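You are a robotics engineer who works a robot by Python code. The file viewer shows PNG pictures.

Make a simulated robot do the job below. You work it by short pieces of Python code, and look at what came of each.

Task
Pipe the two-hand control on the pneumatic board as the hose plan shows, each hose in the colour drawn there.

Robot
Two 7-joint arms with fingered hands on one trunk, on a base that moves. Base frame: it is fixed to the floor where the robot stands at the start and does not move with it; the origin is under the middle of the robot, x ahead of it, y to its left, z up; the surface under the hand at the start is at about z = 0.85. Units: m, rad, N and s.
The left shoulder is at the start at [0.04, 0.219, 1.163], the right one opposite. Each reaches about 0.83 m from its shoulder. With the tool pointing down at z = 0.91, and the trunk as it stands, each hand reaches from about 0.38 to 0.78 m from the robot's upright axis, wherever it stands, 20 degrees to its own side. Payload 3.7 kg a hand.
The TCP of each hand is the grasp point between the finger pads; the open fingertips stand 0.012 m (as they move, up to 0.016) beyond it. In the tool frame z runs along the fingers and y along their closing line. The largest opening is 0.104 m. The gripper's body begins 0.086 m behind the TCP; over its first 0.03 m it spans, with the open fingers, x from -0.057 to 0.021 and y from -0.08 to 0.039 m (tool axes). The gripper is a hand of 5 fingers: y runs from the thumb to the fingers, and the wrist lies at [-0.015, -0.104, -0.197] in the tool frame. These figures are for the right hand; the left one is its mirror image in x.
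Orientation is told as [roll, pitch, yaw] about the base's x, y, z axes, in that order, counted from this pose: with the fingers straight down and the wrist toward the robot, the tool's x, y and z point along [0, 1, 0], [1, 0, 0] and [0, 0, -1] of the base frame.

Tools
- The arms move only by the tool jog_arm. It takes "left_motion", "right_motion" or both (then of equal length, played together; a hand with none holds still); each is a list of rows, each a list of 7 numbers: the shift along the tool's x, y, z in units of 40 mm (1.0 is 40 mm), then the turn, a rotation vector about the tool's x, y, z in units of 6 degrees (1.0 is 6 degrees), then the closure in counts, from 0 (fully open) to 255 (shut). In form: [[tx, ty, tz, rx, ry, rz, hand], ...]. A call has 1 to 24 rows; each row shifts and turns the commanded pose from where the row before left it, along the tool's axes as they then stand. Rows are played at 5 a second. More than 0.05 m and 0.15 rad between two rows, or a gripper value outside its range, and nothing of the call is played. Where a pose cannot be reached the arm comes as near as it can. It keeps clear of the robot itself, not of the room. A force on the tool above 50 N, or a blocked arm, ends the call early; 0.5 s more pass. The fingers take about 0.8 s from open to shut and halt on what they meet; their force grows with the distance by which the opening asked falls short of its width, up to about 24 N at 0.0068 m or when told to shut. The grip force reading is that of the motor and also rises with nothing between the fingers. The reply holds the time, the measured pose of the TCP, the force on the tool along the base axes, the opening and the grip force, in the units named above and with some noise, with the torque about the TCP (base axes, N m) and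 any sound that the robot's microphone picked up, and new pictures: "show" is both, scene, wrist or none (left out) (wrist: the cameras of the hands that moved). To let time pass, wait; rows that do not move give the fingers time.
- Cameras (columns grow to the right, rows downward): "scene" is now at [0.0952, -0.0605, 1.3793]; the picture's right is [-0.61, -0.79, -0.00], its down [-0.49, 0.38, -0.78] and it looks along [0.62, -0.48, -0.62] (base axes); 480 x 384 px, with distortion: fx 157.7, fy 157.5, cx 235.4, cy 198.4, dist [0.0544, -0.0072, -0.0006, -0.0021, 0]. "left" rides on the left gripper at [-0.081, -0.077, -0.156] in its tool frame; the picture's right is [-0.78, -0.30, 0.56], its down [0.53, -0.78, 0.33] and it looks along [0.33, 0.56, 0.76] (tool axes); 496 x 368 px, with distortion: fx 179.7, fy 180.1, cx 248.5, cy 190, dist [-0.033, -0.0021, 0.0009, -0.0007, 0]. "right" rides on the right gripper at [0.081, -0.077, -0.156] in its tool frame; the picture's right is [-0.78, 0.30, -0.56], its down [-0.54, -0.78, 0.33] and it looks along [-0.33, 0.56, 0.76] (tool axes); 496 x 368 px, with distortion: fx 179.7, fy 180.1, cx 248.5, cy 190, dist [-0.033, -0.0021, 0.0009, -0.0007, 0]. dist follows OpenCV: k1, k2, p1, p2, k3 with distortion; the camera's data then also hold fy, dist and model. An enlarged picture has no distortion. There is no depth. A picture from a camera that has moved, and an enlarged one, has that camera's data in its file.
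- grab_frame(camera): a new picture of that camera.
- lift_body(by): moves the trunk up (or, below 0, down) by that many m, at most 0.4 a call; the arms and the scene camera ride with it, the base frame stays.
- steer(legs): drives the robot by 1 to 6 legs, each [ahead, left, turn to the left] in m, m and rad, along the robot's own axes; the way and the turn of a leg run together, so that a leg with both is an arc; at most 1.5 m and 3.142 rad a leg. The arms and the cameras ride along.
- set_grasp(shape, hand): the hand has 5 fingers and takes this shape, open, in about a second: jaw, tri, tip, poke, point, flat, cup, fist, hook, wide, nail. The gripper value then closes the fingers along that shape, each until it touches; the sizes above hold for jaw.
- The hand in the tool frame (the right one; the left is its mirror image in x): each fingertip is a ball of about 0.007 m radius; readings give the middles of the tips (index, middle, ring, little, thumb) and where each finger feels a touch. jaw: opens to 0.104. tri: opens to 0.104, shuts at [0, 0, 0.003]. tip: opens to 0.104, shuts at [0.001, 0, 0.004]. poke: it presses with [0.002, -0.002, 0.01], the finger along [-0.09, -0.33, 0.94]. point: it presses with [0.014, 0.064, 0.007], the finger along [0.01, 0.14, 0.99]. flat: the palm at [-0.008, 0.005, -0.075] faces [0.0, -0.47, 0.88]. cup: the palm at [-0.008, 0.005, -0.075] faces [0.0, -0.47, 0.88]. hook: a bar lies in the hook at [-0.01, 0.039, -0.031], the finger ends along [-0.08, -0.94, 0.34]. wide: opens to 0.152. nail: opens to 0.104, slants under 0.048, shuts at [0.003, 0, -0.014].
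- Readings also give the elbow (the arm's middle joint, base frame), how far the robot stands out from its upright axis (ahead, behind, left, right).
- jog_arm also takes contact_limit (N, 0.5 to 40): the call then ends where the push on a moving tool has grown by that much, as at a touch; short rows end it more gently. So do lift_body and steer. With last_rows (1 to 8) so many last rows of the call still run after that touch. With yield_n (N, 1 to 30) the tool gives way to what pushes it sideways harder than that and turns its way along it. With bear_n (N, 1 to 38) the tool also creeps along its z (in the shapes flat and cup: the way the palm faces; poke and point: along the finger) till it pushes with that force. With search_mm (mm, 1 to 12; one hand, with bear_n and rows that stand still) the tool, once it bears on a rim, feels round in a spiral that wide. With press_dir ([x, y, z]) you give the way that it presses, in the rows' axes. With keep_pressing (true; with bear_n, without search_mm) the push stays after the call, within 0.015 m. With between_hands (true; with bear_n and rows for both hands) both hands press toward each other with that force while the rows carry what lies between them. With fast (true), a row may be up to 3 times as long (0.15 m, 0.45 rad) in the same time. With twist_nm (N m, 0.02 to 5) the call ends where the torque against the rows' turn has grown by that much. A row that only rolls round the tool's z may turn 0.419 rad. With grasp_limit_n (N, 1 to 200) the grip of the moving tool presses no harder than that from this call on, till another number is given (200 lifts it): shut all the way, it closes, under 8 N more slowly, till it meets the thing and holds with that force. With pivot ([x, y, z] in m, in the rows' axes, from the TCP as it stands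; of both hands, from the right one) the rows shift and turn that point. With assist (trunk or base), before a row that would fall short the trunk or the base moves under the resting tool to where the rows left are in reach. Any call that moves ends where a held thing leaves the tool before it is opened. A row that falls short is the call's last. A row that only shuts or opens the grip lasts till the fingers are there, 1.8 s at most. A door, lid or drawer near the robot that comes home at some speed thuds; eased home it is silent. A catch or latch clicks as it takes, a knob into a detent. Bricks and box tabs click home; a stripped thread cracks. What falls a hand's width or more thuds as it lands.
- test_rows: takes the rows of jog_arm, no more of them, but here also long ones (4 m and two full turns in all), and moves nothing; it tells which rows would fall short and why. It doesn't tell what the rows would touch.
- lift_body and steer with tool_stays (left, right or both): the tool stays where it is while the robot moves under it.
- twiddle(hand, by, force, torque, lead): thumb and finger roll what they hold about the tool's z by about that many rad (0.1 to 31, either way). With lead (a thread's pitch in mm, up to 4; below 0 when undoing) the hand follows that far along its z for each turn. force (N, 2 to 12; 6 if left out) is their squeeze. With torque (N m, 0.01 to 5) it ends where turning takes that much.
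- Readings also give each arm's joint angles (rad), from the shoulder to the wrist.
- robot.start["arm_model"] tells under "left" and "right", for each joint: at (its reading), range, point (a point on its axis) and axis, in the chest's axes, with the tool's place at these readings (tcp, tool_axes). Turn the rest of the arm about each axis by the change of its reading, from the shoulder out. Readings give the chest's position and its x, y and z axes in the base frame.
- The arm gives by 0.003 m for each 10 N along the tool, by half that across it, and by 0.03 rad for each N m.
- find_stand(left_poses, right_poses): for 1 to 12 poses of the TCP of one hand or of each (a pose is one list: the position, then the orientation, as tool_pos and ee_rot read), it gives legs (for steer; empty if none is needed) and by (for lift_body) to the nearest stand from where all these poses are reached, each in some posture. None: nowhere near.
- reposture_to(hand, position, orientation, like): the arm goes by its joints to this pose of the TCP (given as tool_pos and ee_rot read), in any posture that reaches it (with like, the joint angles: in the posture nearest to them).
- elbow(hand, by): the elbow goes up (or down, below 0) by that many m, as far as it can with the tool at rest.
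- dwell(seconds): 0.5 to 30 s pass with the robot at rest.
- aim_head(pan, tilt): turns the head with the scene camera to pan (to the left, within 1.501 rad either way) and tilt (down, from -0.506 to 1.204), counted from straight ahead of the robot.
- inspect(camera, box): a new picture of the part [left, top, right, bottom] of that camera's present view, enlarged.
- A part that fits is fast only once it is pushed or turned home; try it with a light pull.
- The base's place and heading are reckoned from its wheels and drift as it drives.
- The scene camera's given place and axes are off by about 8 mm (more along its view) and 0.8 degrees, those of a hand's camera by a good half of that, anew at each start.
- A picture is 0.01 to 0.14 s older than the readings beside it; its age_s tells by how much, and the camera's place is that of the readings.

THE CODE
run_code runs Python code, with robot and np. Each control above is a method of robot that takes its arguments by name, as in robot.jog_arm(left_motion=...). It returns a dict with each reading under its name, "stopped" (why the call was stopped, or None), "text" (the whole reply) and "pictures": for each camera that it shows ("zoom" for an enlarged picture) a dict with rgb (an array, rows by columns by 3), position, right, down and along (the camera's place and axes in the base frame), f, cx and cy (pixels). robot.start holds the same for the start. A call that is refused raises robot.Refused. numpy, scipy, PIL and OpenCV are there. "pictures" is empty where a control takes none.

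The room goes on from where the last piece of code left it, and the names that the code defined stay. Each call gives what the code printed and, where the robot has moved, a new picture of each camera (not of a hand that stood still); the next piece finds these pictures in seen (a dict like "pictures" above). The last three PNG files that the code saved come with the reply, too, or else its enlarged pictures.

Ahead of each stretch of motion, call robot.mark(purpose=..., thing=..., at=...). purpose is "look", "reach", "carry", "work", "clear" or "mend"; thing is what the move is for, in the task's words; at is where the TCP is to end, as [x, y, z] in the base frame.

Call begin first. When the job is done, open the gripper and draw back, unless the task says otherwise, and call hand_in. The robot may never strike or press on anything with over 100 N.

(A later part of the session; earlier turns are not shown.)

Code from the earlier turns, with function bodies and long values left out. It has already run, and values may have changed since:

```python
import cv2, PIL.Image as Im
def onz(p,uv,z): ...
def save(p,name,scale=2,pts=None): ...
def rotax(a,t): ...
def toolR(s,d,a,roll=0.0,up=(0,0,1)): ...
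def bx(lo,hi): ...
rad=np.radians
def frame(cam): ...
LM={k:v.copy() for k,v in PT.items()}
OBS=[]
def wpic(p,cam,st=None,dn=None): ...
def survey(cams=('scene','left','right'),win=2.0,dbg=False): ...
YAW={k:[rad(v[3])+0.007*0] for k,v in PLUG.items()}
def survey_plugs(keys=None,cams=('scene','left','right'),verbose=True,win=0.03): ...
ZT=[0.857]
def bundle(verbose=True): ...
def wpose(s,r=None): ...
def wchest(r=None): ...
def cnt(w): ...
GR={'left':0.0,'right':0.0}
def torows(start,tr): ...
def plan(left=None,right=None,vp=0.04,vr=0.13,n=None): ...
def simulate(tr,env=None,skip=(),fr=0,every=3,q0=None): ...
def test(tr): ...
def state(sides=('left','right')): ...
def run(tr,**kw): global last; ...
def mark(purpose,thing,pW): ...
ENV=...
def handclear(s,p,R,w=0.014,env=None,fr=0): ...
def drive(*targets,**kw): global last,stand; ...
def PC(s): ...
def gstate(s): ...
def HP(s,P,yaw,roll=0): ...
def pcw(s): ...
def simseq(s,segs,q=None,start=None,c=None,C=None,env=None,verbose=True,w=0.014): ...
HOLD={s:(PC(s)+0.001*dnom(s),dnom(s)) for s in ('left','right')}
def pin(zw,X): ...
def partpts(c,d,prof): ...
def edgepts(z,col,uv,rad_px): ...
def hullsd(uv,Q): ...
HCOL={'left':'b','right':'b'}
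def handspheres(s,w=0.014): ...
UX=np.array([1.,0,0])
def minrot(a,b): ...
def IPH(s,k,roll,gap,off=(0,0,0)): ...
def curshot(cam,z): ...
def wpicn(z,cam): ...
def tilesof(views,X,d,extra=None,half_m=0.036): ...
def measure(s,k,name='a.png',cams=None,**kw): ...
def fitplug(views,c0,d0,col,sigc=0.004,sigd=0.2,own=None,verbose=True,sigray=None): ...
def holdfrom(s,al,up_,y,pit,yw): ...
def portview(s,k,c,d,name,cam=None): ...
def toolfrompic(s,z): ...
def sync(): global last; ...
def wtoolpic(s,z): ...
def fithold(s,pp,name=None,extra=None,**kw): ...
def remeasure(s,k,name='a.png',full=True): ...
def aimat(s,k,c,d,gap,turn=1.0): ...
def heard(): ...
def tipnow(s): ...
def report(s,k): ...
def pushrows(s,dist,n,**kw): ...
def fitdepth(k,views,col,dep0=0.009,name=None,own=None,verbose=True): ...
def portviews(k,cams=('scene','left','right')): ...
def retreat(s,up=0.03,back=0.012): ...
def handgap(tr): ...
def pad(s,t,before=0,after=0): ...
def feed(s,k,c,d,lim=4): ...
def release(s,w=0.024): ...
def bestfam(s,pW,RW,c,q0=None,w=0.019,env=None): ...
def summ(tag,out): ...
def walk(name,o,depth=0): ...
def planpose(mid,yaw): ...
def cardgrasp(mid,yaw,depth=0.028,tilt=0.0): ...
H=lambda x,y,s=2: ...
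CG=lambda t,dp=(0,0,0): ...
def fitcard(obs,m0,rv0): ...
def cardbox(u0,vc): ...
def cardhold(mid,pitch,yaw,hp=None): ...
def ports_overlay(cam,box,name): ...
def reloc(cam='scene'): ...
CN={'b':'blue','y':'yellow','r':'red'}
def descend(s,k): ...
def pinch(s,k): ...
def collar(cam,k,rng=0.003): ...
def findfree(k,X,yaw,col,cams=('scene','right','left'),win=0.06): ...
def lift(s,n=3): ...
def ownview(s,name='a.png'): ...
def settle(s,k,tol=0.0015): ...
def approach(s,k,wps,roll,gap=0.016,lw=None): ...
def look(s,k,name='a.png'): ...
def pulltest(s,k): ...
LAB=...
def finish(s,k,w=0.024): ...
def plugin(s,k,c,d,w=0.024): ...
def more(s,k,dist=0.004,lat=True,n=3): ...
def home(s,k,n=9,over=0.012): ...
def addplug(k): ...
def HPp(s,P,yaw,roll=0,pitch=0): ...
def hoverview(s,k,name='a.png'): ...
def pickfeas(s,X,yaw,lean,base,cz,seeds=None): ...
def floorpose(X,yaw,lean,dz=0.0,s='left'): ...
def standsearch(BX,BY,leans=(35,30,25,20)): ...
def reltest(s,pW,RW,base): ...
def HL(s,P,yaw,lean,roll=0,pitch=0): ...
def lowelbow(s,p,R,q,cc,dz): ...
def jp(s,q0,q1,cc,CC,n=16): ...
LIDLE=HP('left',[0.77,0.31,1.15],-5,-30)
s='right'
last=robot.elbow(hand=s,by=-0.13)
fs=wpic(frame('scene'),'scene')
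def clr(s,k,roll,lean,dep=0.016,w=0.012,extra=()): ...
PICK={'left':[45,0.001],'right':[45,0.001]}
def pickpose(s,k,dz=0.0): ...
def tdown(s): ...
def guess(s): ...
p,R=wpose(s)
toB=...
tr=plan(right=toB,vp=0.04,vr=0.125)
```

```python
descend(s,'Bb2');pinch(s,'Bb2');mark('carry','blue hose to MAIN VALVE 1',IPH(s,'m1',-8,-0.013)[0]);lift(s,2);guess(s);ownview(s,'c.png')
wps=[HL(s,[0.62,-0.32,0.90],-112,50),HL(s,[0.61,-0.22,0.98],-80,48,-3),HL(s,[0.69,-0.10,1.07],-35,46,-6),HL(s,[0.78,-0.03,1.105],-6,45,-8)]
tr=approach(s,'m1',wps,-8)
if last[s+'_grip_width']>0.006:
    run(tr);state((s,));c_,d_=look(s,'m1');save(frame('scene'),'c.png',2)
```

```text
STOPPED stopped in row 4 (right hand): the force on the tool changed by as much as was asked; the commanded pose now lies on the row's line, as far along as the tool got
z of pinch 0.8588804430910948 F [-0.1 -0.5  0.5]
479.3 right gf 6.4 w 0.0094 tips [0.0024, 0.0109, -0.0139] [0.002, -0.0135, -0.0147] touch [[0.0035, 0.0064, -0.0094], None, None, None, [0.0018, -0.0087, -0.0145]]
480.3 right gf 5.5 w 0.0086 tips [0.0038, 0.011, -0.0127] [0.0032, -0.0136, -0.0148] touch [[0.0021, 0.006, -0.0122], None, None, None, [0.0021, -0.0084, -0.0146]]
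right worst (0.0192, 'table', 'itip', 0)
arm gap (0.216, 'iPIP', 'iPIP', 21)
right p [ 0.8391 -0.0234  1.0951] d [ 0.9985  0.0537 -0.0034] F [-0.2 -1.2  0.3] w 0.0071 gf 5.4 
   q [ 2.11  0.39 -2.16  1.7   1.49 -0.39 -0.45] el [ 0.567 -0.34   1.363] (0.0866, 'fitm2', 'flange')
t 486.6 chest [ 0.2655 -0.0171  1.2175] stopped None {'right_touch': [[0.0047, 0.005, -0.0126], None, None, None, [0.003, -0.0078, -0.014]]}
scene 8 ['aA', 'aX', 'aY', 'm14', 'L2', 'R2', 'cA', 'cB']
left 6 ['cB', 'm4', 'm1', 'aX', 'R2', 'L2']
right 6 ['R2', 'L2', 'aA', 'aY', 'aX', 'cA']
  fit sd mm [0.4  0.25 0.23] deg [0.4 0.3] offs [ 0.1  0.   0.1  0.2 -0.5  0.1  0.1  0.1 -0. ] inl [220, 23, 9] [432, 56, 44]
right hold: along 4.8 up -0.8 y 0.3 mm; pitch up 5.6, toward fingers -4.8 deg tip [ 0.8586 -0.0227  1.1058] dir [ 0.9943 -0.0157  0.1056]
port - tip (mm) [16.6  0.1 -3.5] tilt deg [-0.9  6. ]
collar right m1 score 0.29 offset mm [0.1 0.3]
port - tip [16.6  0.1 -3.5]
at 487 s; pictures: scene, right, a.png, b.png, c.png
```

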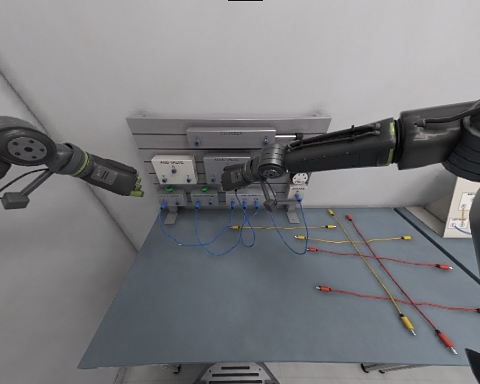

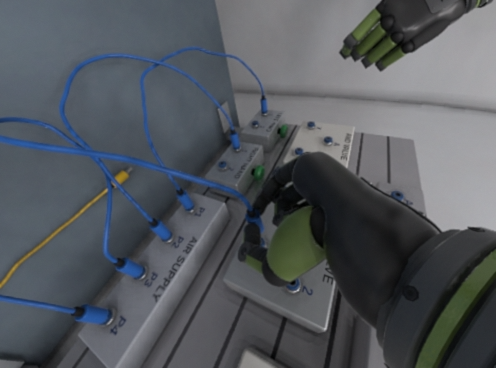

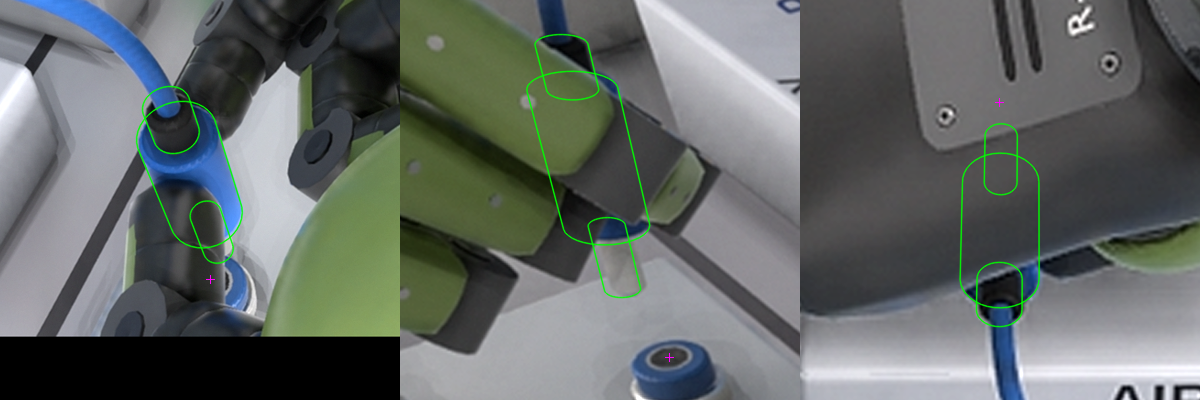

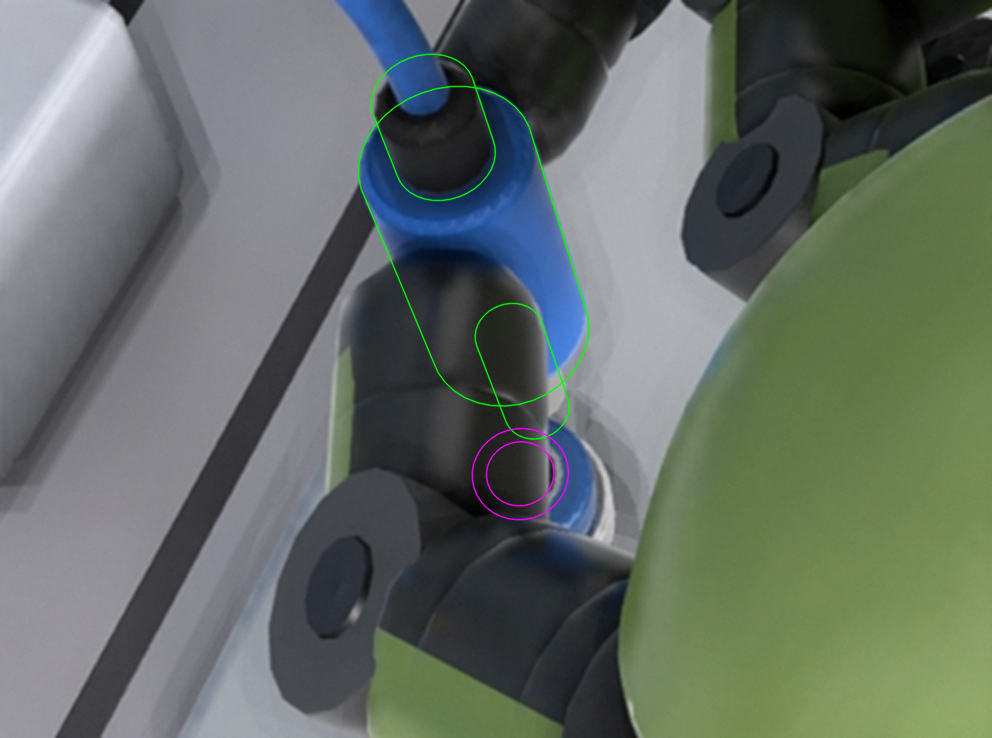

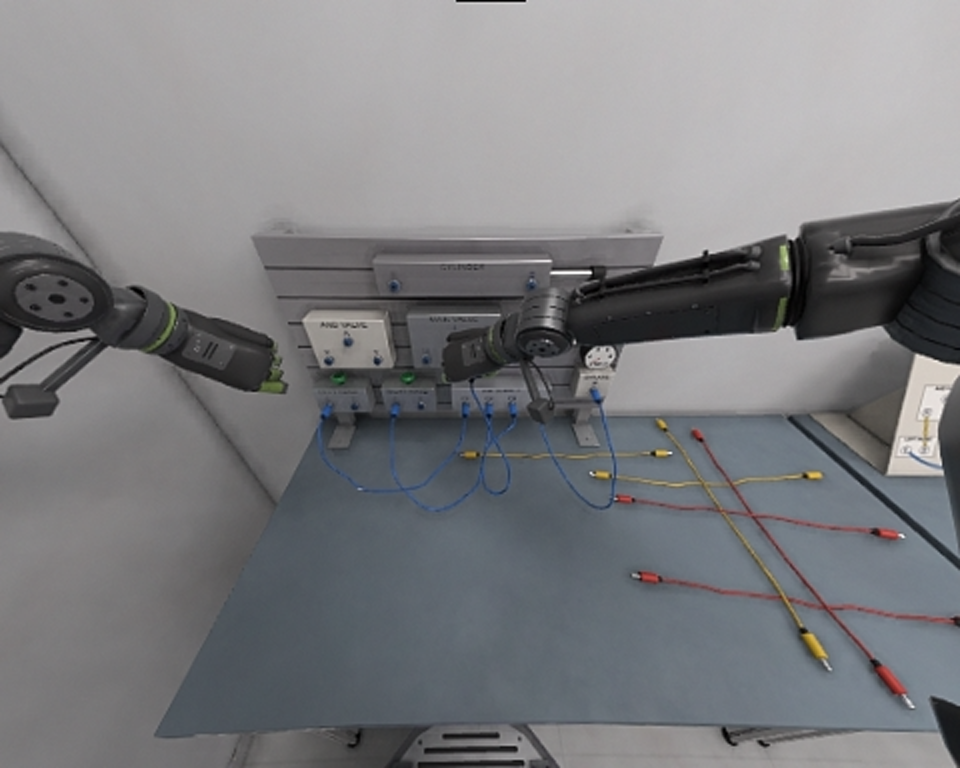

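```python
def relean(s,deg):
    p,R=wpose(s);P=p+R@PC(s);ax=R[:,1]*(1 if s=='right' else -1);c_,d_=HOLD[s];cw=p+R@c_;dw=R@d_
    Q=rotax(ax,rad(deg))
    if (Q@R[:,2])[0]<R[0,2]: ax=-ax
    t=[(P-rotax(ax,rad(deg*f_))@R@PC(s),rotax(ax,rad(deg*f_))@R,255.) for f_ in (0.4,0.8,1.0)]
    run({s:t});p2,R2=t[-1][:2];HOLD[s]=(R2.T@(cw-p2),R2.T@dw);sync()
def plugin(s,k,c,d,w=0.024,need=0.002):
    mark('work',f'{CN[HCOL[s]]} hose into {LAB[k]}',aimat(s,k,c,d,-0.013)[0])
    env={a:b for a,b in ENV.items() if a!='fit'+k};cl=handclear(s,*aimat(s,k,c,d,-0.017),w=0.012,env=env,fr=9);print('clearance at home',cl)
    dep=feed(s,k,c,d)
    if dep<0.0045: print('NOT IN');return False
    if cl[0]<need and cl[2][0] in 'lrp': relean(s,min(10,np.ceil((need+0.001-cl[0])/0.001)));report(s,k)
    return finish(s,k,w)
ok=plugin(s,'m1',c_,d_);print(ok);state((s,))
fitdepth('m1',portviews('m1'),'b',name='a.png')
```

```text
clearance at home (-0.0022, 'fitm4', 'lPIP')
STOPPED stopped in row 9 (right hand): the force on the tool changed by as much as was asked; the commanded pose now lies on the row's line, as far along as the tool got
t 489.2 depth 6.8 lat [ 0.6 -0.3] F [ 0.4 -1.6 -0.6] gf 10.5 [] stopped in row 9 (right hand): the force on the tool changed by as much as was asked; the commanded pose now lies on the row's line, as far along as the tool got
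t 490.7 depth 6.1 lat [-0.6  2.1] F [ 0.2  0.  -1.2] gf 5.2 [] None
STOPPED stopped in row 9 (right hand): the force on the tool changed by as much as was asked; the commanded pose now lies on the row's line, as far along as the tool got
t 493.3 depth 15.9 lat [0.9 1.1] F [-7.1 -2.5  2. ] gf 23.7 ['heard: snap'] stopped in row 9 (right hand): the force on the tool changed by as much as was asked; the commanded pose now lies on the row's line, as far along as the tool got
t 494.5 depth 13.8 lat [-1.1 -0.5] F [ 4.8 -0.  -1.5] gf 24.1 [] None
495.6 right gf 0.0 w 0.0253 tips [0.0019, 0.0187, -0.0127] [0.0022, -0.0208, -0.0143] touch [None, None, None, None, None]
True
right p [ 0.8667 -0.0225  1.0955] d [ 0.9962  0.0861 -0.0133] F [-0.4 -0.1  0.3] w 0.0253 gf 0.0 
   q [ 2.01  0.4  -2.07  1.56  1.71 -0.44 -0.77] el [ 0.578 -0.341  1.337] (0.0593, 'main', 'flange')
t 495.6 chest [ 0.2642 -0.0172  1.2175] stopped None {}
depth on axis mm 13.0
at 496 s; pictures: scene, right, a.png
```

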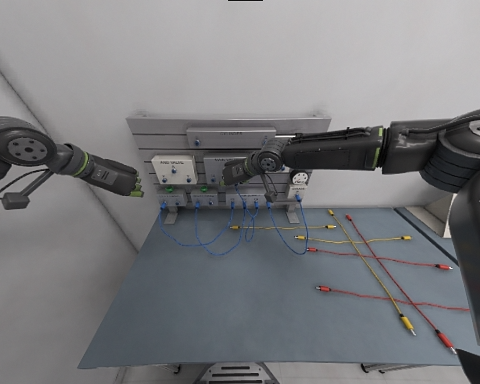

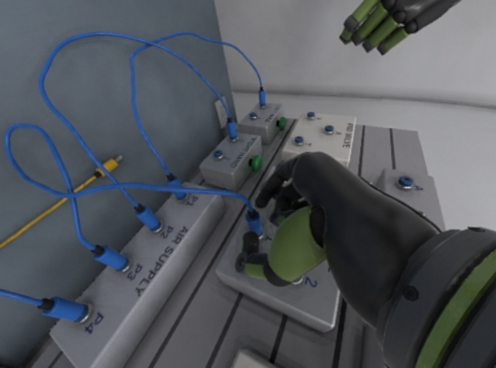

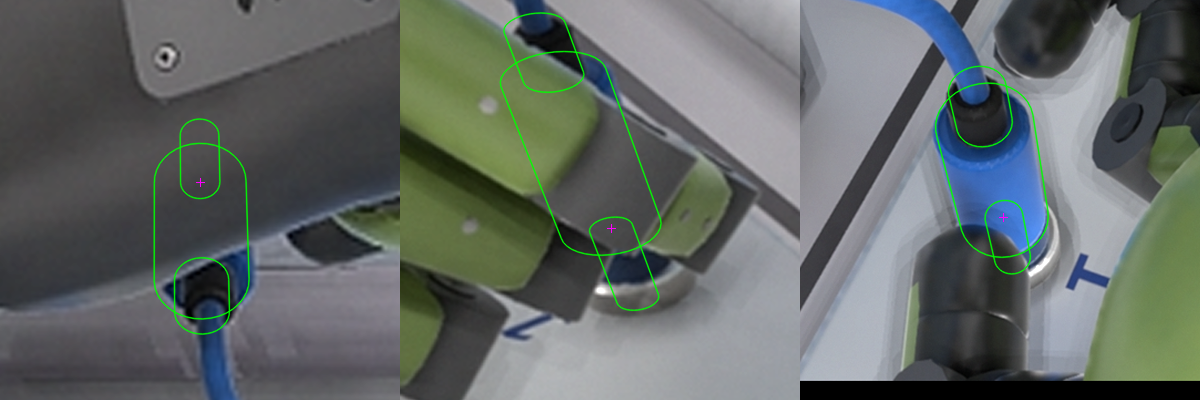

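```python
addplug('m1');PICK['right']=[45,0.001];PICK['left']=[45,0.001]
fs=wpic(frame('scene'),'scene');print('parked plan bottom left',onz(fs,H(887,472),0.85));ENV['parked']=cardbox(0.79,-1.08)
survey_plugs(['Er','Fl','Il','Jl','Gf','Gn','Hf','Hn','Fr','Ir'],('scene',))
c,C=wchest();d1=np.array([0.26,-0.16])-c[:2];d2=np.array([0,-0.345])
rpre=[retreat('right'),HP('right',[0.74,-0.12,1.16],-20,-8),HP('right',[0.72,-0.33,1.08],-70)]
lpre=[HP('left',[0.69,0.20,1.13],65,-5)]
LM['Elx']=LM['El']+[0,-0.345,0];YAW['Elx']=[rad(90)]
qr=simseq('right',[rpre,('drive',*d1),[pickpose('right','Er',0.07),pickpose('right','Er',0.0)],[pickpose('right','Er',0.028)],('drive',*d2)],w=0.019)
ql=simseq('left',[lpre,('drive',*d1),('drive',*d2),[pickpose('left','Elx',0.07),pickpose('left','Elx',0.0)]],w=0.019)
```

```text
parked plan bottom left [ 0.8113 -0.9099  0.85  ]
   scene Er [ 0.8523 -0.4598  0.8579] -88.0 0.48 -0.45
   scene Fl [ 0.7927 -0.3059  0.8577] 81.2 0.27 -0.01
   scene Il [ 0.7342 -0.3313  0.8577] 84.8 0.31 -0.28
   scene Jl [ 0.5901 -0.3151  0.8577] 83.6 0.19 -0.22
   scene Gf [ 0.9454 -0.5048  0.8577] 2.3 0.46 -0.28
   scene Gn [ 0.5061 -0.5054  0.8575] 175.6 0.24 0.1
   scene Hf [ 0.9113 -0.5733  0.8577] -1.4 0.43 -0.6
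   scene Hn [ 0.472  -0.5727  0.8576] 181.0 0.25 -0.06
  rej scene Fr (array([ 0.7939, -0.7438,  0.8577]), np.float64(-1.4315278305268175), np.float64(0.0009868099631980493), np.float64(-0.0009599156590783093))
  rej scene Ir (array([ 0.6696, -0.7661,  0.8577]), np.float64(-1.6352644189929753), np.float64(0.0011529380536761838), np.float64(-0.0012782988711204227))
  right n14 [ 2.39  0.93 -2.53  2.33  0.72 -1.27  0.92] el [ 0.45 -0.48  1.35] min|q6| 0.44 lim 0.04 dq 0.35 e 0.000 (0.0089, 'plm1', 'ttip') (0.0633, 'cyl', 'flange')
  drive -> [ 0.26 -0.16  1.22] (0.168, 'gauge', 'iPIP')
  right n9 [ 1.59  0.37 -2.42  1.34  0.73 -1.17  1.27] el [ 0.6  -0.48  1.21] min|q6| 1.17 lim 0.05 dq 0.19 e 0.000 (-0.0, 'table', 'itip') (0.0361, 'table', 'cam')
  right n3 [ 1.66  0.4  -2.41  1.41  0.76 -1.2   1.24] el [ 0.6  -0.49  1.23] min|q6| 1.18 lim 0.15 dq 0.02 e 0.000 (0.0093, 'table', 'itip') (0.0455, 'table', 'cam')
  drive -> [ 0.26 -0.5   1.22] (0.028, 'table', 'itip')
  left n12 [ 1.88  0.82 -1.64  2.35  0.95 -1.8   0.69] el [0.52 0.42 1.28] min|q6| 1.12 lim 0.16 dq 0.23 e 0.000 (0.1094, 'and', 'lPIP') (0.0658, 'wall', 'elbow')
  drive -> [ 0.26 -0.16  1.22] (0.1202, 'rem1', 'iPIP')
  drive -> [ 0.26 -0.5   1.22] (0.1544, 'gauge', 'iPIP')
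  left n11 [ 1.3   0.13 -1.9   1.13  0.54 -1.52  1.04] el [ 0.6  -0.26  1.13] min|q6| 1.52 lim 0.20 dq 0.20 e 0.000 (-0.0, 'table', 'itip') (0.0361, 'table', 'cam')
at 496 s; pictures: 1775_zoom.png, 1776_zoom.png, 1777_zoom.png
```

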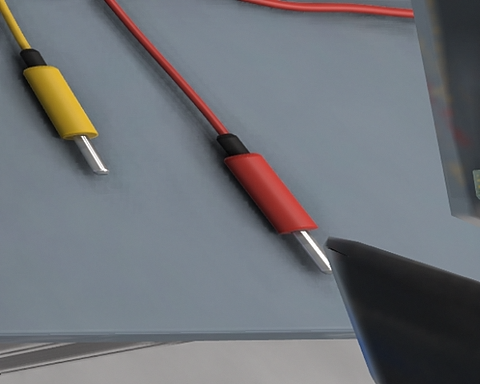

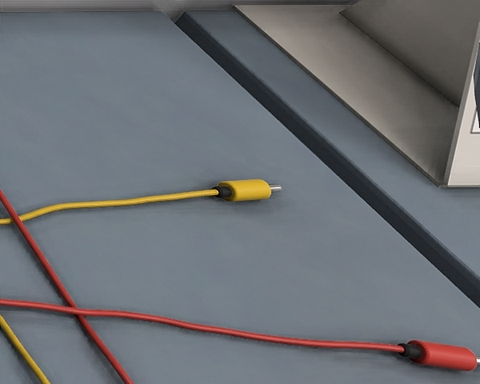

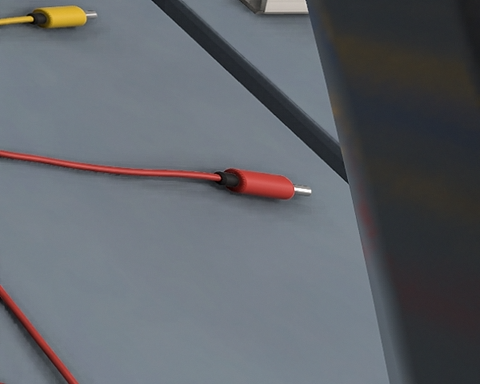

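```python
def restand(cams=('scene',),win=2.5):
    n0=len(OBS);survey(cams,win=win);bundle(False);sync();print('stand',np.round(wchest()[0],3),'new obs',len(OBS)-n0)
s='right';mark('reach','yellow hose (right plug)',pickpose(s,'Er')[0])
tr=plan(left=lpre,right=rpre,vp=0.045,vr=0.13);handgap(tr);run(tr,grasp_limit_n=10)
fitdepth('m1',portviews('m1',('scene',)),'b',name='b.png')
drive((0.26,-0.16,0.0));restand()
tr=plan(right=[pickpose(s,'Er',0.07),pickpose(s,'Er',0.008)]);simulate(tr,every=0);run(tr);ok=settle(s,'Er');hoverview(s,'Er')
```

```text
arm gap (0.214, 'iPIP', 'iPIP', 1)
depth on axis mm 16.0
legs [[-0.003 -0.141  0.   ]]
at [ 0.2604 -0.1646  1.2187] 0.0030711713899093827 None
scene 8 ['m14', 'R2', 'cA', 'm4', 'm2', 'tI', 'cB', 'tO']
stand [ 0.261 -0.163  1.219] new obs 8
right worst (0.008, 'table', 'itip', 8)
hover error mm [-1.1 -4.5 -2.5]
at 504 s; pictures: scene, right, left, b.png, a.png
```

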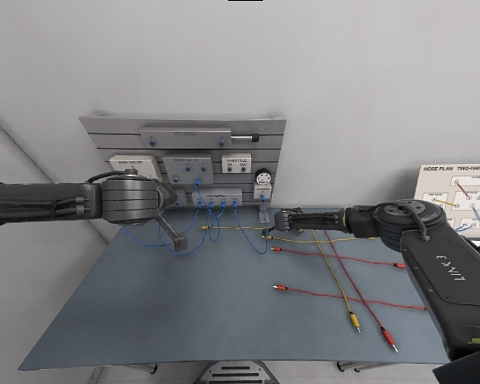

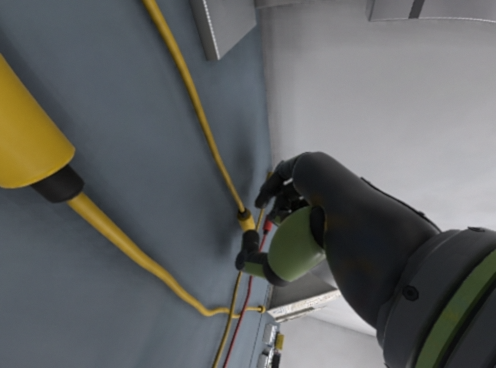

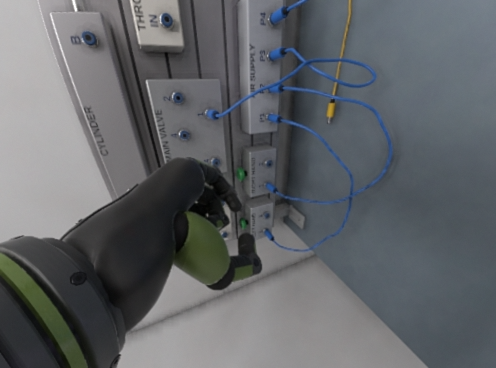

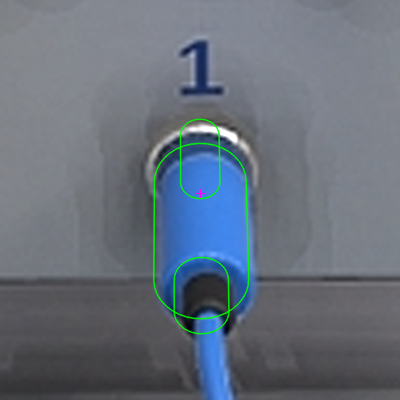

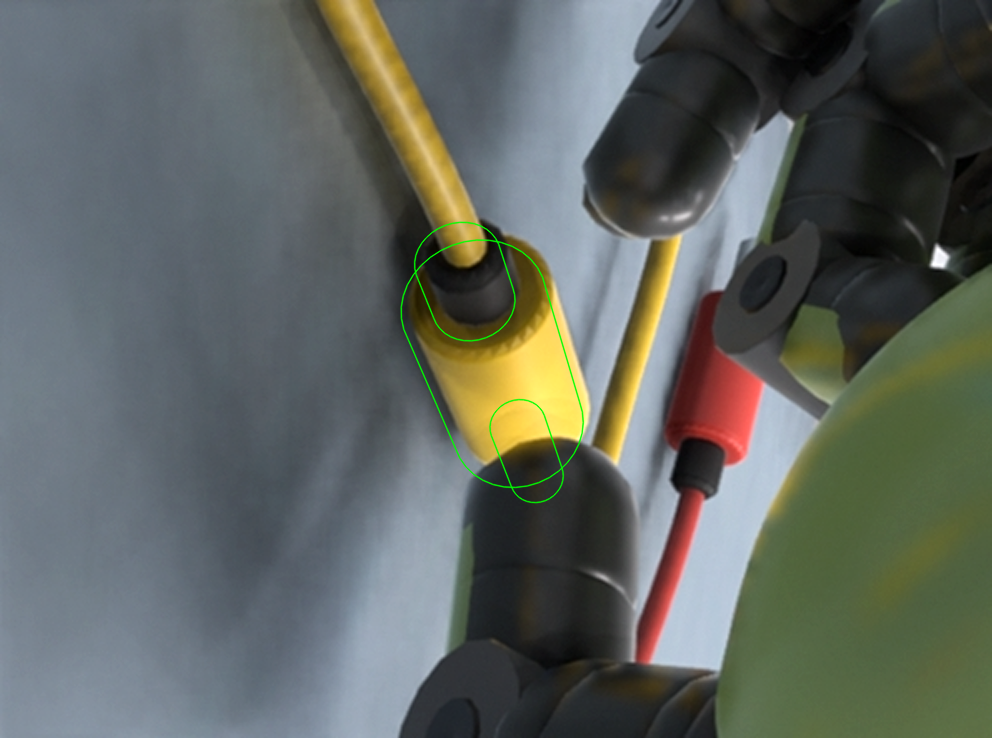

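```python
state((s,));print(last['text'][:900]);print(robot.test_rows(right_motion=torows(wpose(s),[pickpose(s,'Er',0.004)+(GR[s],),pickpose(s,'Er',-0.002)+(GR[s],)]))['text'][:200])
```

```text
right p [ 0.8543 -0.4641  0.86  ] d [-0.007  -1.      0.0032] F [-1.7 -0.9 -0.4] w 0.024 gf 0.1 
   q [ 1.46  0.49 -2.13  1.37  0.58 -1.31  1.11] el [ 0.586 -0.509  1.179] (0.0471, 'table', 'cam')
t 503.9 chest [ 0.2613 -0.1593  1.2197] stopped None {}
t: 503.9
left_tool_pos: [0.6664, -0.1166, 1.1215]
left_ee_rot: [0.784, 0.09, -0.686]
left_contact_force: [-0.5, 0.4, -0.1]
left_torque: [-0.01, 0.02, 0.0]
left_grip_width: 0.0239
left_gripper_force: 0.1
left_shape: nail
left_fingertips: [[-0.0023, 0.0199, -0.0137], [0.0088, -0.0043, -0.0469], [0.0247, -0.0073, -0.0554], [0.0357, -0.0081, -0.0623], [-0.0033, -0.0193, -0.015]]
left_joint angles: [1.847, 0.84, -1.611, 2.363, 0.935, -1.803, 0.672]
left_elbow: [0.5481, 0.1349, 1.2796]
right_tool_pos: [0.6925, -0.6747, 0.8594]
right_ee_rot: [-0.789, 0.002, -0.257]
right_contact_force: [-1.9, -0.4, -0.4]
right_torque: [-0.02, -0.02, 0.04]
right_grip_width: 0.024
right_gripper_force: 0.1
right_shape: nail
right_fingertips: [[0.0019, 0.0187, -0.0127], [-0.0096, -0.0027, -0.0471], [-0.0249, -0.0068, -0.0553], [-0.0359, -0.0089, -0.0606], [0.0021, -0.0201, -0.0151]]
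right_joint angles: [1.464, 0.48
every row is in reach
right fingertips at the last pose, as now bent (base frame): [[0.712, -0.675, 0.854], [0.693, -0.653, 0.886], [0.688, -0.658, 0.903], [0.685, -0.661, 0.915], [0.673, -0.663, 0.85
at 504 s; pictures: scene
```

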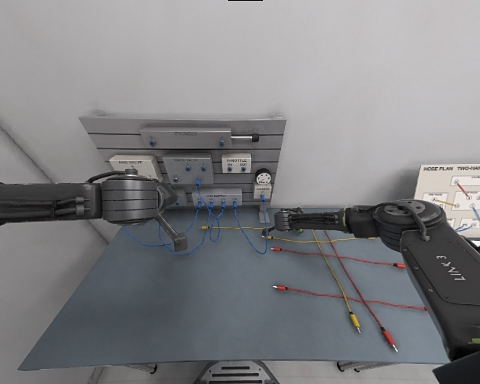

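```python
import inspect, time
print(LIDLE if 'LIDLE' in globals() else None)
for c in ['scene','left','right']:
    f=frame(c);Im.fromarray(f['rgb']).resize((f['rgb'].shape[1]*2,f['rgb'].shape[0]*2),Im.LANCZOS).save(c[0]+'_now.png')
```

```text
(array([0.7812, 0.3122, 1.1425]), array([[ 0.6736, -0.0755,  0.7352],
       [-0.4138, -0.8627,  0.2906],
       [ 0.6124, -0.5   , -0.6124]]))
at 504 s; pictures: s_now.png, l_now.png, r_now.png
```

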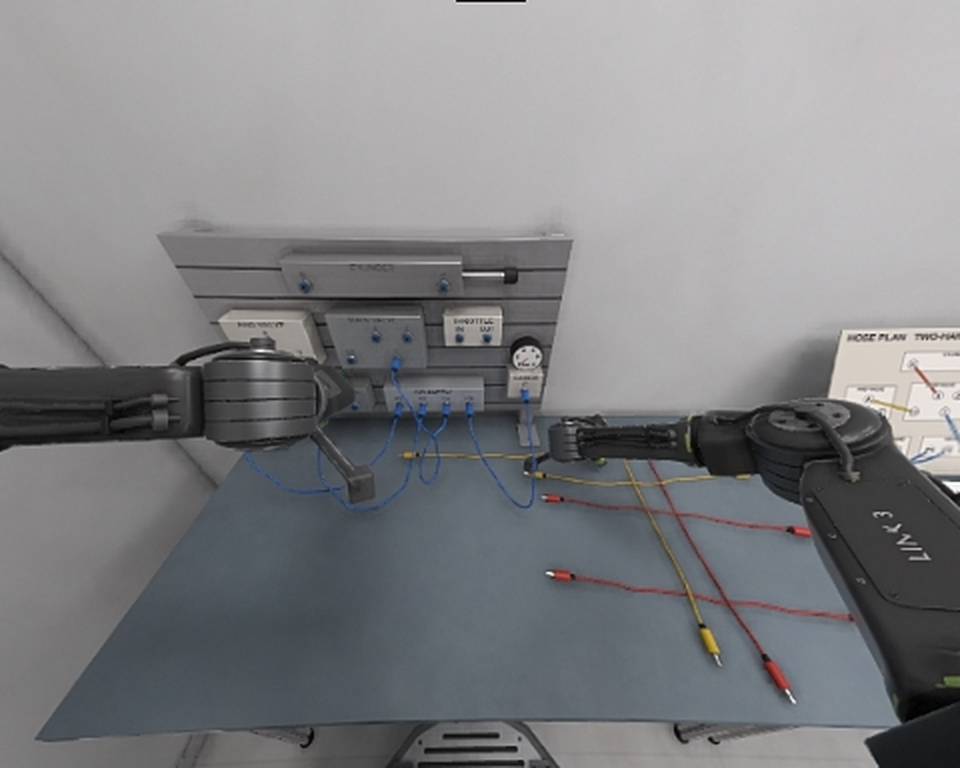

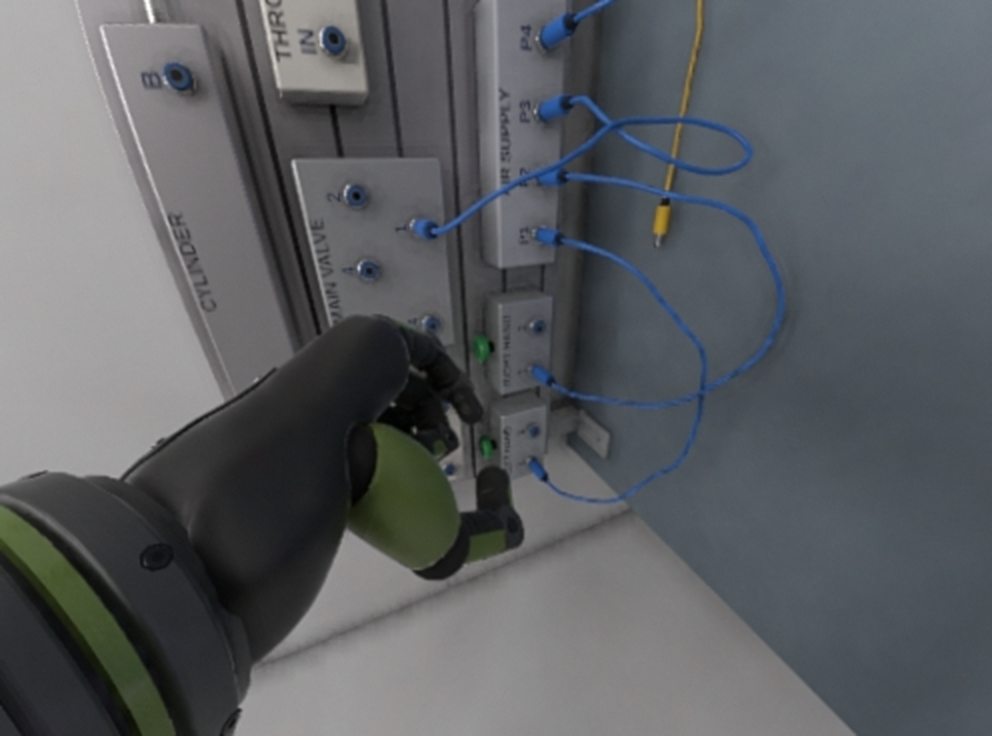

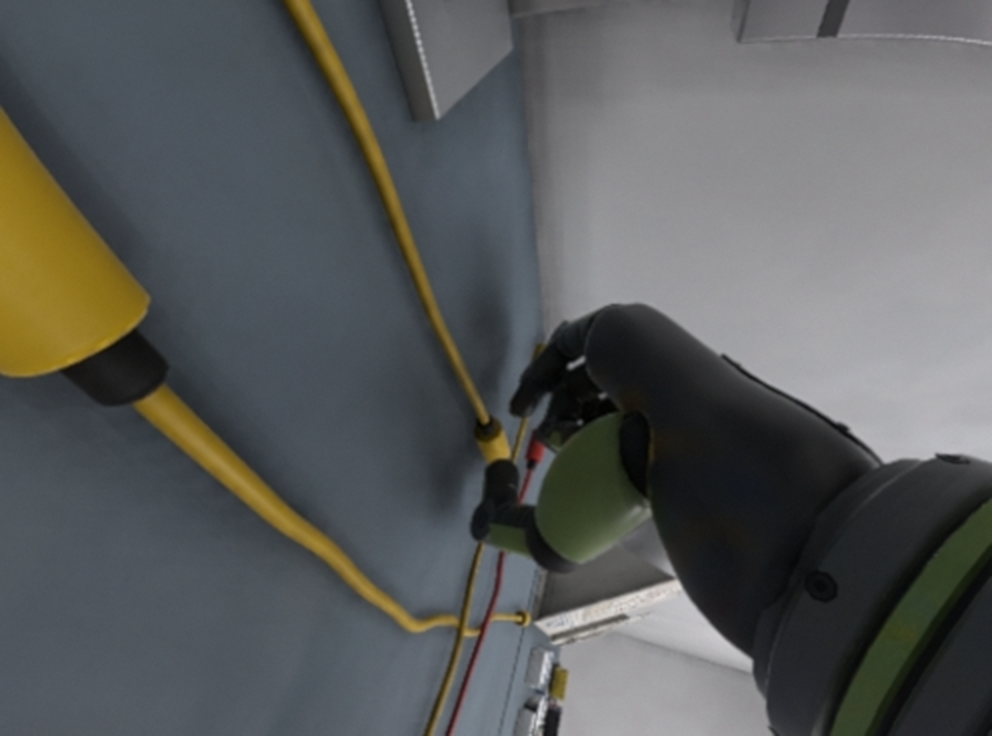

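```python
sync();state();print(wpic(frame('right'),'right')['position'],LM['Fl'],pcw('right'),LM['Er'])
```

```text
left p [0.691  0.0686 1.1218] d [ 0.4223  0.9064 -0.0013] F [-0.6  0.3 -0.1] w 0.0239 gf 0.1 
   q [ 1.85  0.84 -1.61  2.36  0.94 -1.8   0.67] el [0.518 0.285 1.28 ] (0.219, 'rem1', 'flange')
right p [ 0.8543 -0.4641  0.86  ] d [-0.007  -1.      0.0032] F [-1.7 -0.9 -0.4] w 0.024 gf 0.1 
   q [ 1.46  0.49 -2.13  1.37  0.58 -1.31  1.11] el [ 0.586 -0.509  1.179] (0.0471, 'table', 'cam')
t 503.9 chest [ 0.2613 -0.1593  1.2197] stopped None {}
[ 0.7806 -0.2997  0.9104] [ 0.7925 -0.3048  0.8578] [ 0.8534 -0.4531  0.8681] [ 0.8522 -0.4586  0.8579]
at 504 s; pictures: none, as the robot has not moved
```

```python
s='right'
mark('reach','yellow hose (right plug)',pickpose(s,'Er')[0])
descend(s,'Er');pinch(s,'Er');ownview(s,'a.png')
```

```text
STOPPED stopped in row 4 (right hand): the force on the tool changed by as much as was asked; the commanded pose now lies on the row's line, as far along as the tool got
z of pinch 0.8586051677513237 F [ 1.3 -0.4  1.4]
506.9 right gf 10.1 w 0.0099 tips [0.0027, 0.0113, -0.015] [0.0023, -0.0144, -0.0144] touch [[0.0018, 0.006, -0.0096], None, None, None, [0.0011, -0.0084, -0.0123]]
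at 507 s; pictures: scene, right, a.png
```

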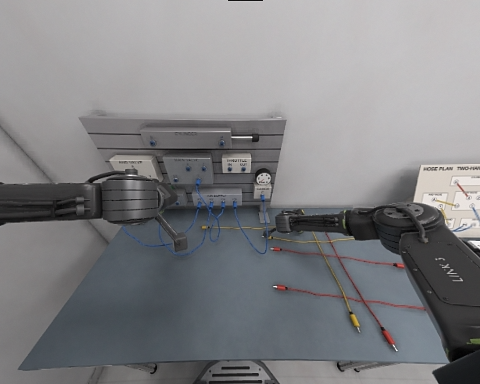

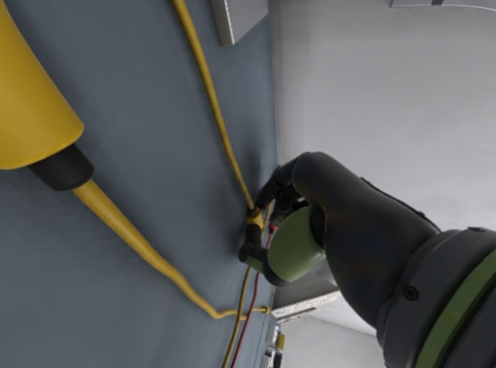

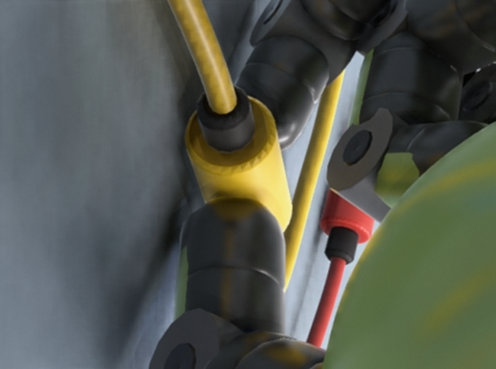

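```python
sync();print({k:v for k,v in ENV.items() if k in('card','plan','stand','park') or 'car' in k or 'bench' in k or 'blo' in k});print(list(ENV))
p,R=wpose('right')
simseq('right',[[(p+[0,0,0.028],R)],('drive',0,-0.17),('drive',0,-0.175)])
simseq('left',[('drive',0,-0.17),('drive',0,-0.175)])
print(LM['Elx'],YAW.get('Elx'),LM['El'],np.degrees(YAW['El']))
```

```text
{}
['table', 'board', 'wall', 'back', 'cyl', 'and', 'main', 'thr', 'sup', 'RH', 'LH', 'btnR', 'btnL', 'gauge', 'table2', 'theirplan', 'parked', 'plP4', 'reP4', 'plgP', 'regP', 'plP1', 'reP1', 'plL1', 'reL1', 'plR1', 'reR1', 'plP2', 'reP2', 'fitcA', 'fitcB', 'fitaA', 'fitaX', 'fitaY', 'fitm4', 'fitm2', 'fitm14', 'fitm1', 'fittI', 'fittO', 'fitgP', 'fitP1', 'fitP2', 'fitP3', 'fitP4', 'fitL1', 'fitL2', 'fitR1', 'fitR2', 'bin', 'leg', 'apron', 'plP3', 'reP3', 'plm1', 'rem1']
  right n3 [ 1.5   0.52 -2.12  1.41  0.58 -1.32  1.08] el [ 0.58 -0.52  1.19] min|q6| 1.30 lim 0.44 dq 0.02 e 0.000 (0.0093, 'table', 'itip') (0.0449, 'table', 'cam')
  drive -> [ 0.26 -0.33  1.22] (0.0279, 'table', 'itip')
  drive -> [ 0.26 -0.5   1.22] (0.0279, 'table', 'itip')
  drive -> [ 0.26 -0.33  1.22] (0.1506, 'fittI', 'iPIP')
  drive -> [ 0.26 -0.5   1.22] (0.1589, 'gauge', 'iPIP')
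[ 0.8502 -0.3648  0.858 ] [np.float64(1.5707963267948966)] [ 0.8502 -0.0198  0.858 ] [90.]
at 507 s; pictures: none, as the robot has not moved
```

```python
s='right'
mark('carry','yellow hose',pcw(s)+[0,-0.345,0.028])
p,R=wpose(s);run({s:[(p+[0,0,0.007*(i+1)],R,255.) for i in range(4)]},grasp_limit_n=12);gstate(s)
drive((0.26,-0.505,0));sync();gstate(s);guess(s);state()
ownview(s,'a.png')
```

```text
508.7 right gf 5.6 w 0.0079 tips [0.0032, 0.0113, -0.0134] [0.0031, -0.0143, -0.015] touch [[0.0009, 0.0051, -0.0112], None, None, None, [0.0026, -0.0082, -0.014]]
legs [[-0.001 -0.346 -0.001]]
at [ 0.2604 -0.5127  1.2207] 0.004468224265204297 None
511.6 right gf 5.5 w 0.0079 tips [0.0032, 0.0113, -0.0134] [0.0031, -0.0143, -0.015] touch [[0.0012, 0.0047, -0.0114], None, None, None, [0.0023, -0.0085, -0.0115]]
left p [ 0.6899 -0.283   1.1217] d [ 0.4194  0.9078 -0.0009] F [ 0.  -0.4  0.6] w 0.0239 gf 0.0 
   q [ 1.85  0.84 -1.61  2.36  0.94 -1.8   0.67] el [ 0.516 -0.068  1.281] (0.2469, 'gauge', 'flange')
right p [ 0.8524 -0.8213  0.8752] d [-0.0056 -1.      0.0031] F [-0.2 -0.5 -1. ] w 0.0079 gf 5.5 
   q [ 1.49  0.52 -2.1   1.42  0.57 -1.33  1.09] el [ 0.583 -0.872  1.188] (0.0637, 'table', 'cam')
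t 511.6 chest [ 0.2604 -0.5127  1.2207] stopped None {'right_touch': [[0.0012, 0.0047, -0.0114], None, None, None, [0.0023, -0.0085, -0.0115]]}
at 512 s; pictures: scene, right, left, a.png
```

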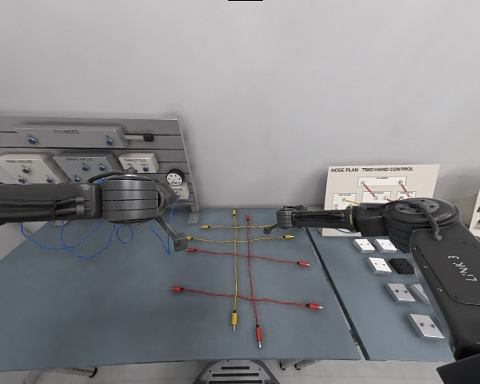

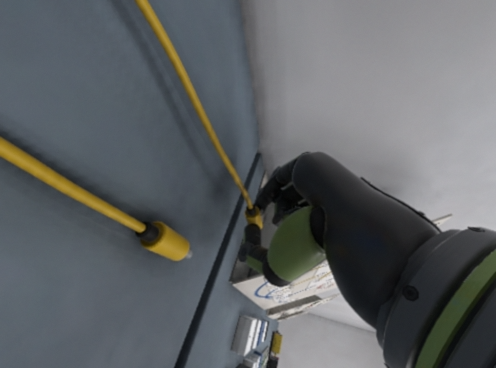

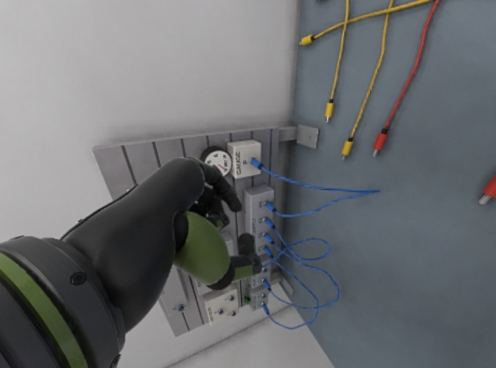

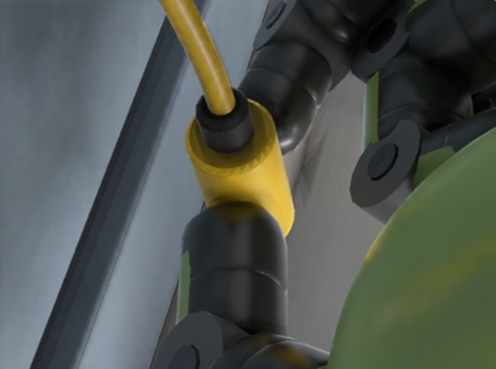

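```python
restand(cams=('scene','left'))
print(LM['Fl'],LM['Il'])
out=findfree('El',LM['Elx']+[0,-0.008,0],rad(90),'y',cams=('left','scene'),win=0.04)
```

```text
scene 9 ['aA', 'aX', 'aY', 'cA', 'm4', 'm2', 'm14', 'cB', 'tO']
left 5 ['cA', 'aA', 'aY', 'L2', 'R2']
stand [ 0.26  -0.507  1.221] new obs 14
[ 0.7925 -0.3048  0.8578] [ 0.7331 -0.3339  0.8576]
left [ 0.8519 -0.3697  0.858 ] 88.6 rms 0.13 size 0.22
scene [ 0.8538 -0.3696  0.858 ] 88.2 rms 0.16 size 0.34
El2 [ 0.8529 -0.3697  0.858 ] [88.5855 88.2246]
at 512 s; pictures: l_loc.png, s_loc.png
```

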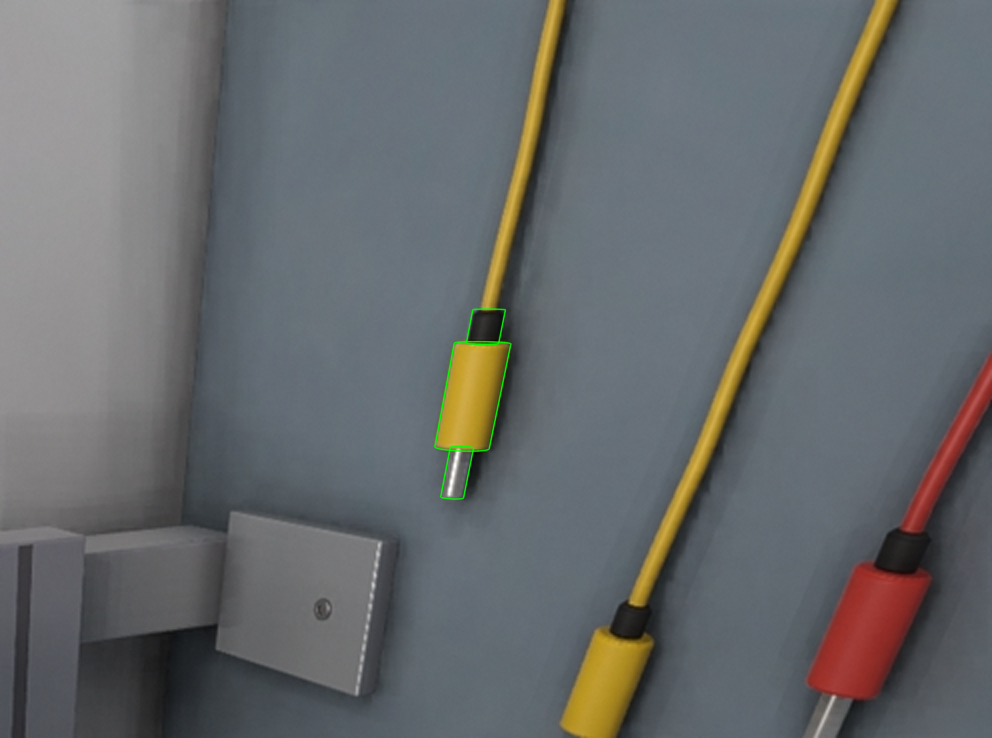

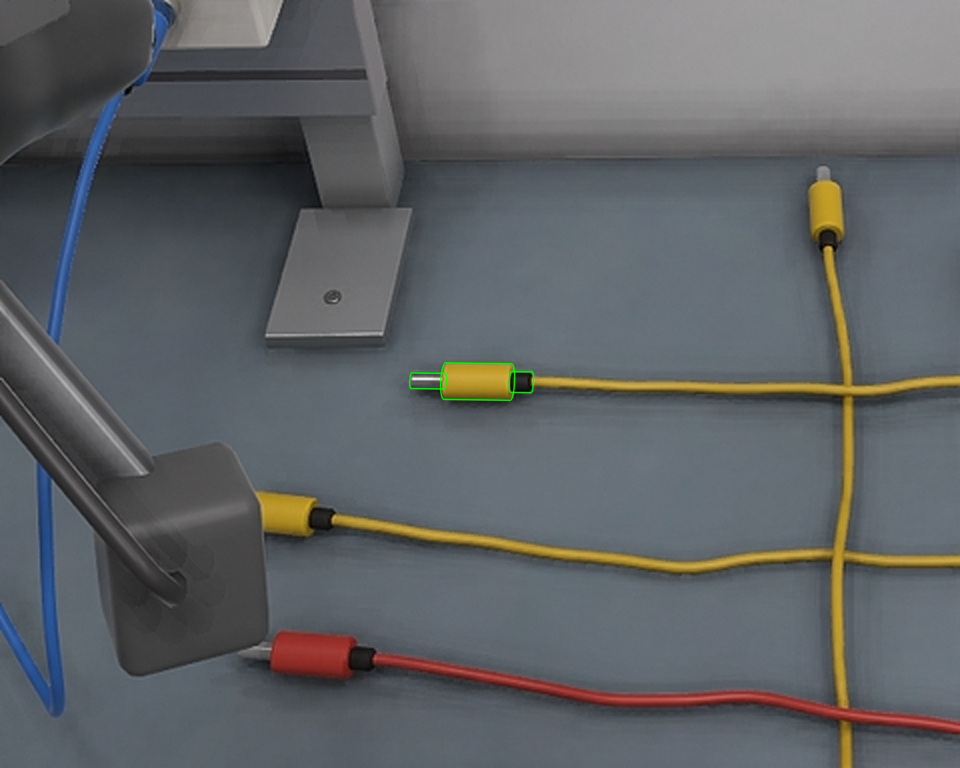

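```python
s='left';k='El2'
ENV['foot']=bx([0.878,-0.335,0.85],[0.96,-0.275,0.858])
print(ENV['gauge'],ENV['board'])
print(clr('left','L2',-25,45,extra=()),clr('right','aX',-15,45))
P=LM[k]
wl=[HL('left',[0.78,-0.385,1.0],80,45),pickpose(s,k,0.05),pickpose(s,k,0.008)]
tr=plan(left=wl);simulate(tr,every=2);handgap(tr);test(tr)
print(handclear(s,*pickpose(s,k,0.0),w=0.019,fr=4))
```

```text
(array([ 0.906 , -0.2765,  1.0675]), array([0.024 , 0.0335, 0.0675]), None) (array([ 0.948 , -0.0025,  1.1   ]), array([0.022 , 0.3275, 0.2   ]), None)
(0.0135, 'LH', 'lPIP') (0.0113, 'and', 'lDIP')
  left 0 [ 1.81  0.78 -1.64  2.32  0.89 -1.81  0.72] el [ 0.53 -0.08  1.28] e 0.0 (0.146, 'gauge', 'iPIP')
  left 2 [ 1.7   0.59 -1.72  2.15  0.76 -1.84  0.86] el [ 0.57 -0.13  1.25] e 0.0 (0.1095, 'regP', 'itip')
  left 4 [ 1.59  0.4  -1.78  1.89  0.66 -1.83  0.97] el [ 0.6  -0.18  1.22] e 0.0 (0.1019, 'regP', 'itip')
  left 6 [ 1.49  0.29 -1.83  1.6   0.6  -1.73  1.  ] el [ 0.61 -0.21  1.19] e 0.0 (0.079, 'gauge', 'rPIP')
  left 8 [ 1.38  0.18 -1.86  1.25  0.56 -1.58  0.99] el [ 0.61 -0.25  1.15] e 0.0 (0.0499, 'table', 'itip')
  left 10 [ 1.3   0.14 -1.89  1.15  0.52 -1.51  1.02] el [ 0.6  -0.26  1.13] e 0.0 (0.008, 'table', 'itip')
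left worst (0.008, 'table', 'itip', 10)
arm gap (0.066, 'cam', 'cam', 9)
every row is in reach
left fingertips at the last pose, as now bent (base frame): [[0.734, -0.59, 0.867], [0.707, -0.599, 0.898], [0.705, -0.593, 0.915], [0.705, -0.59, 0.928], [0.695, -0.581, 0.867]]
(0.0004, 'table', 'ttip')
at 512 s; pictures: scene
```

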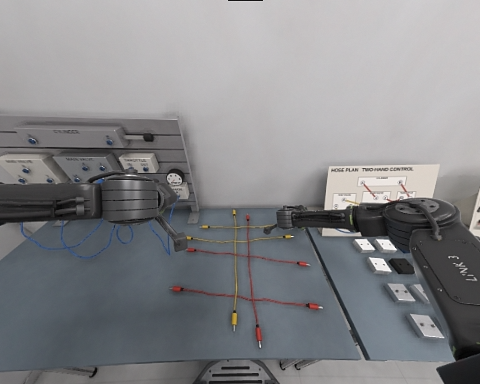

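```python
mark('reach','yellow hose (left plug)',pickpose(s,k)[0])
run(tr);settle(s,k);hoverview(s,k);state()
```

```text
hover error mm [-0.5 -0.5 -0.8]
left p [ 0.8546 -0.3592  0.8583] d [0.031  0.9995 0.0023] F [-0.   0.1  0.2] w 0.024 gf 0.1 
   q [ 1.31  0.16 -1.89  1.18  0.52 -1.52  1.03] el [ 0.606 -0.258  1.131] (0.0455, 'table', 'cam')
right p [ 0.8497 -0.8199  0.8755] d [-0.0129 -0.9999  0.0028] F [ 0.9  0.7 -0.6] w 0.0079 gf 5.5 
   q [ 1.49  0.53 -2.1   1.43  0.57 -1.34  1.09] el [ 0.582 -0.871  1.187] (0.0628, 'table', 'cam')
t 514.3 chest [ 0.2626 -0.508   1.219 ] stopped None {'right_touch': [[0.0013, 0.0053, -0.011], None, None, None, [0.0025, -0.0079, -0.0129]]}
at 514 s; pictures: scene, left, a.png
```

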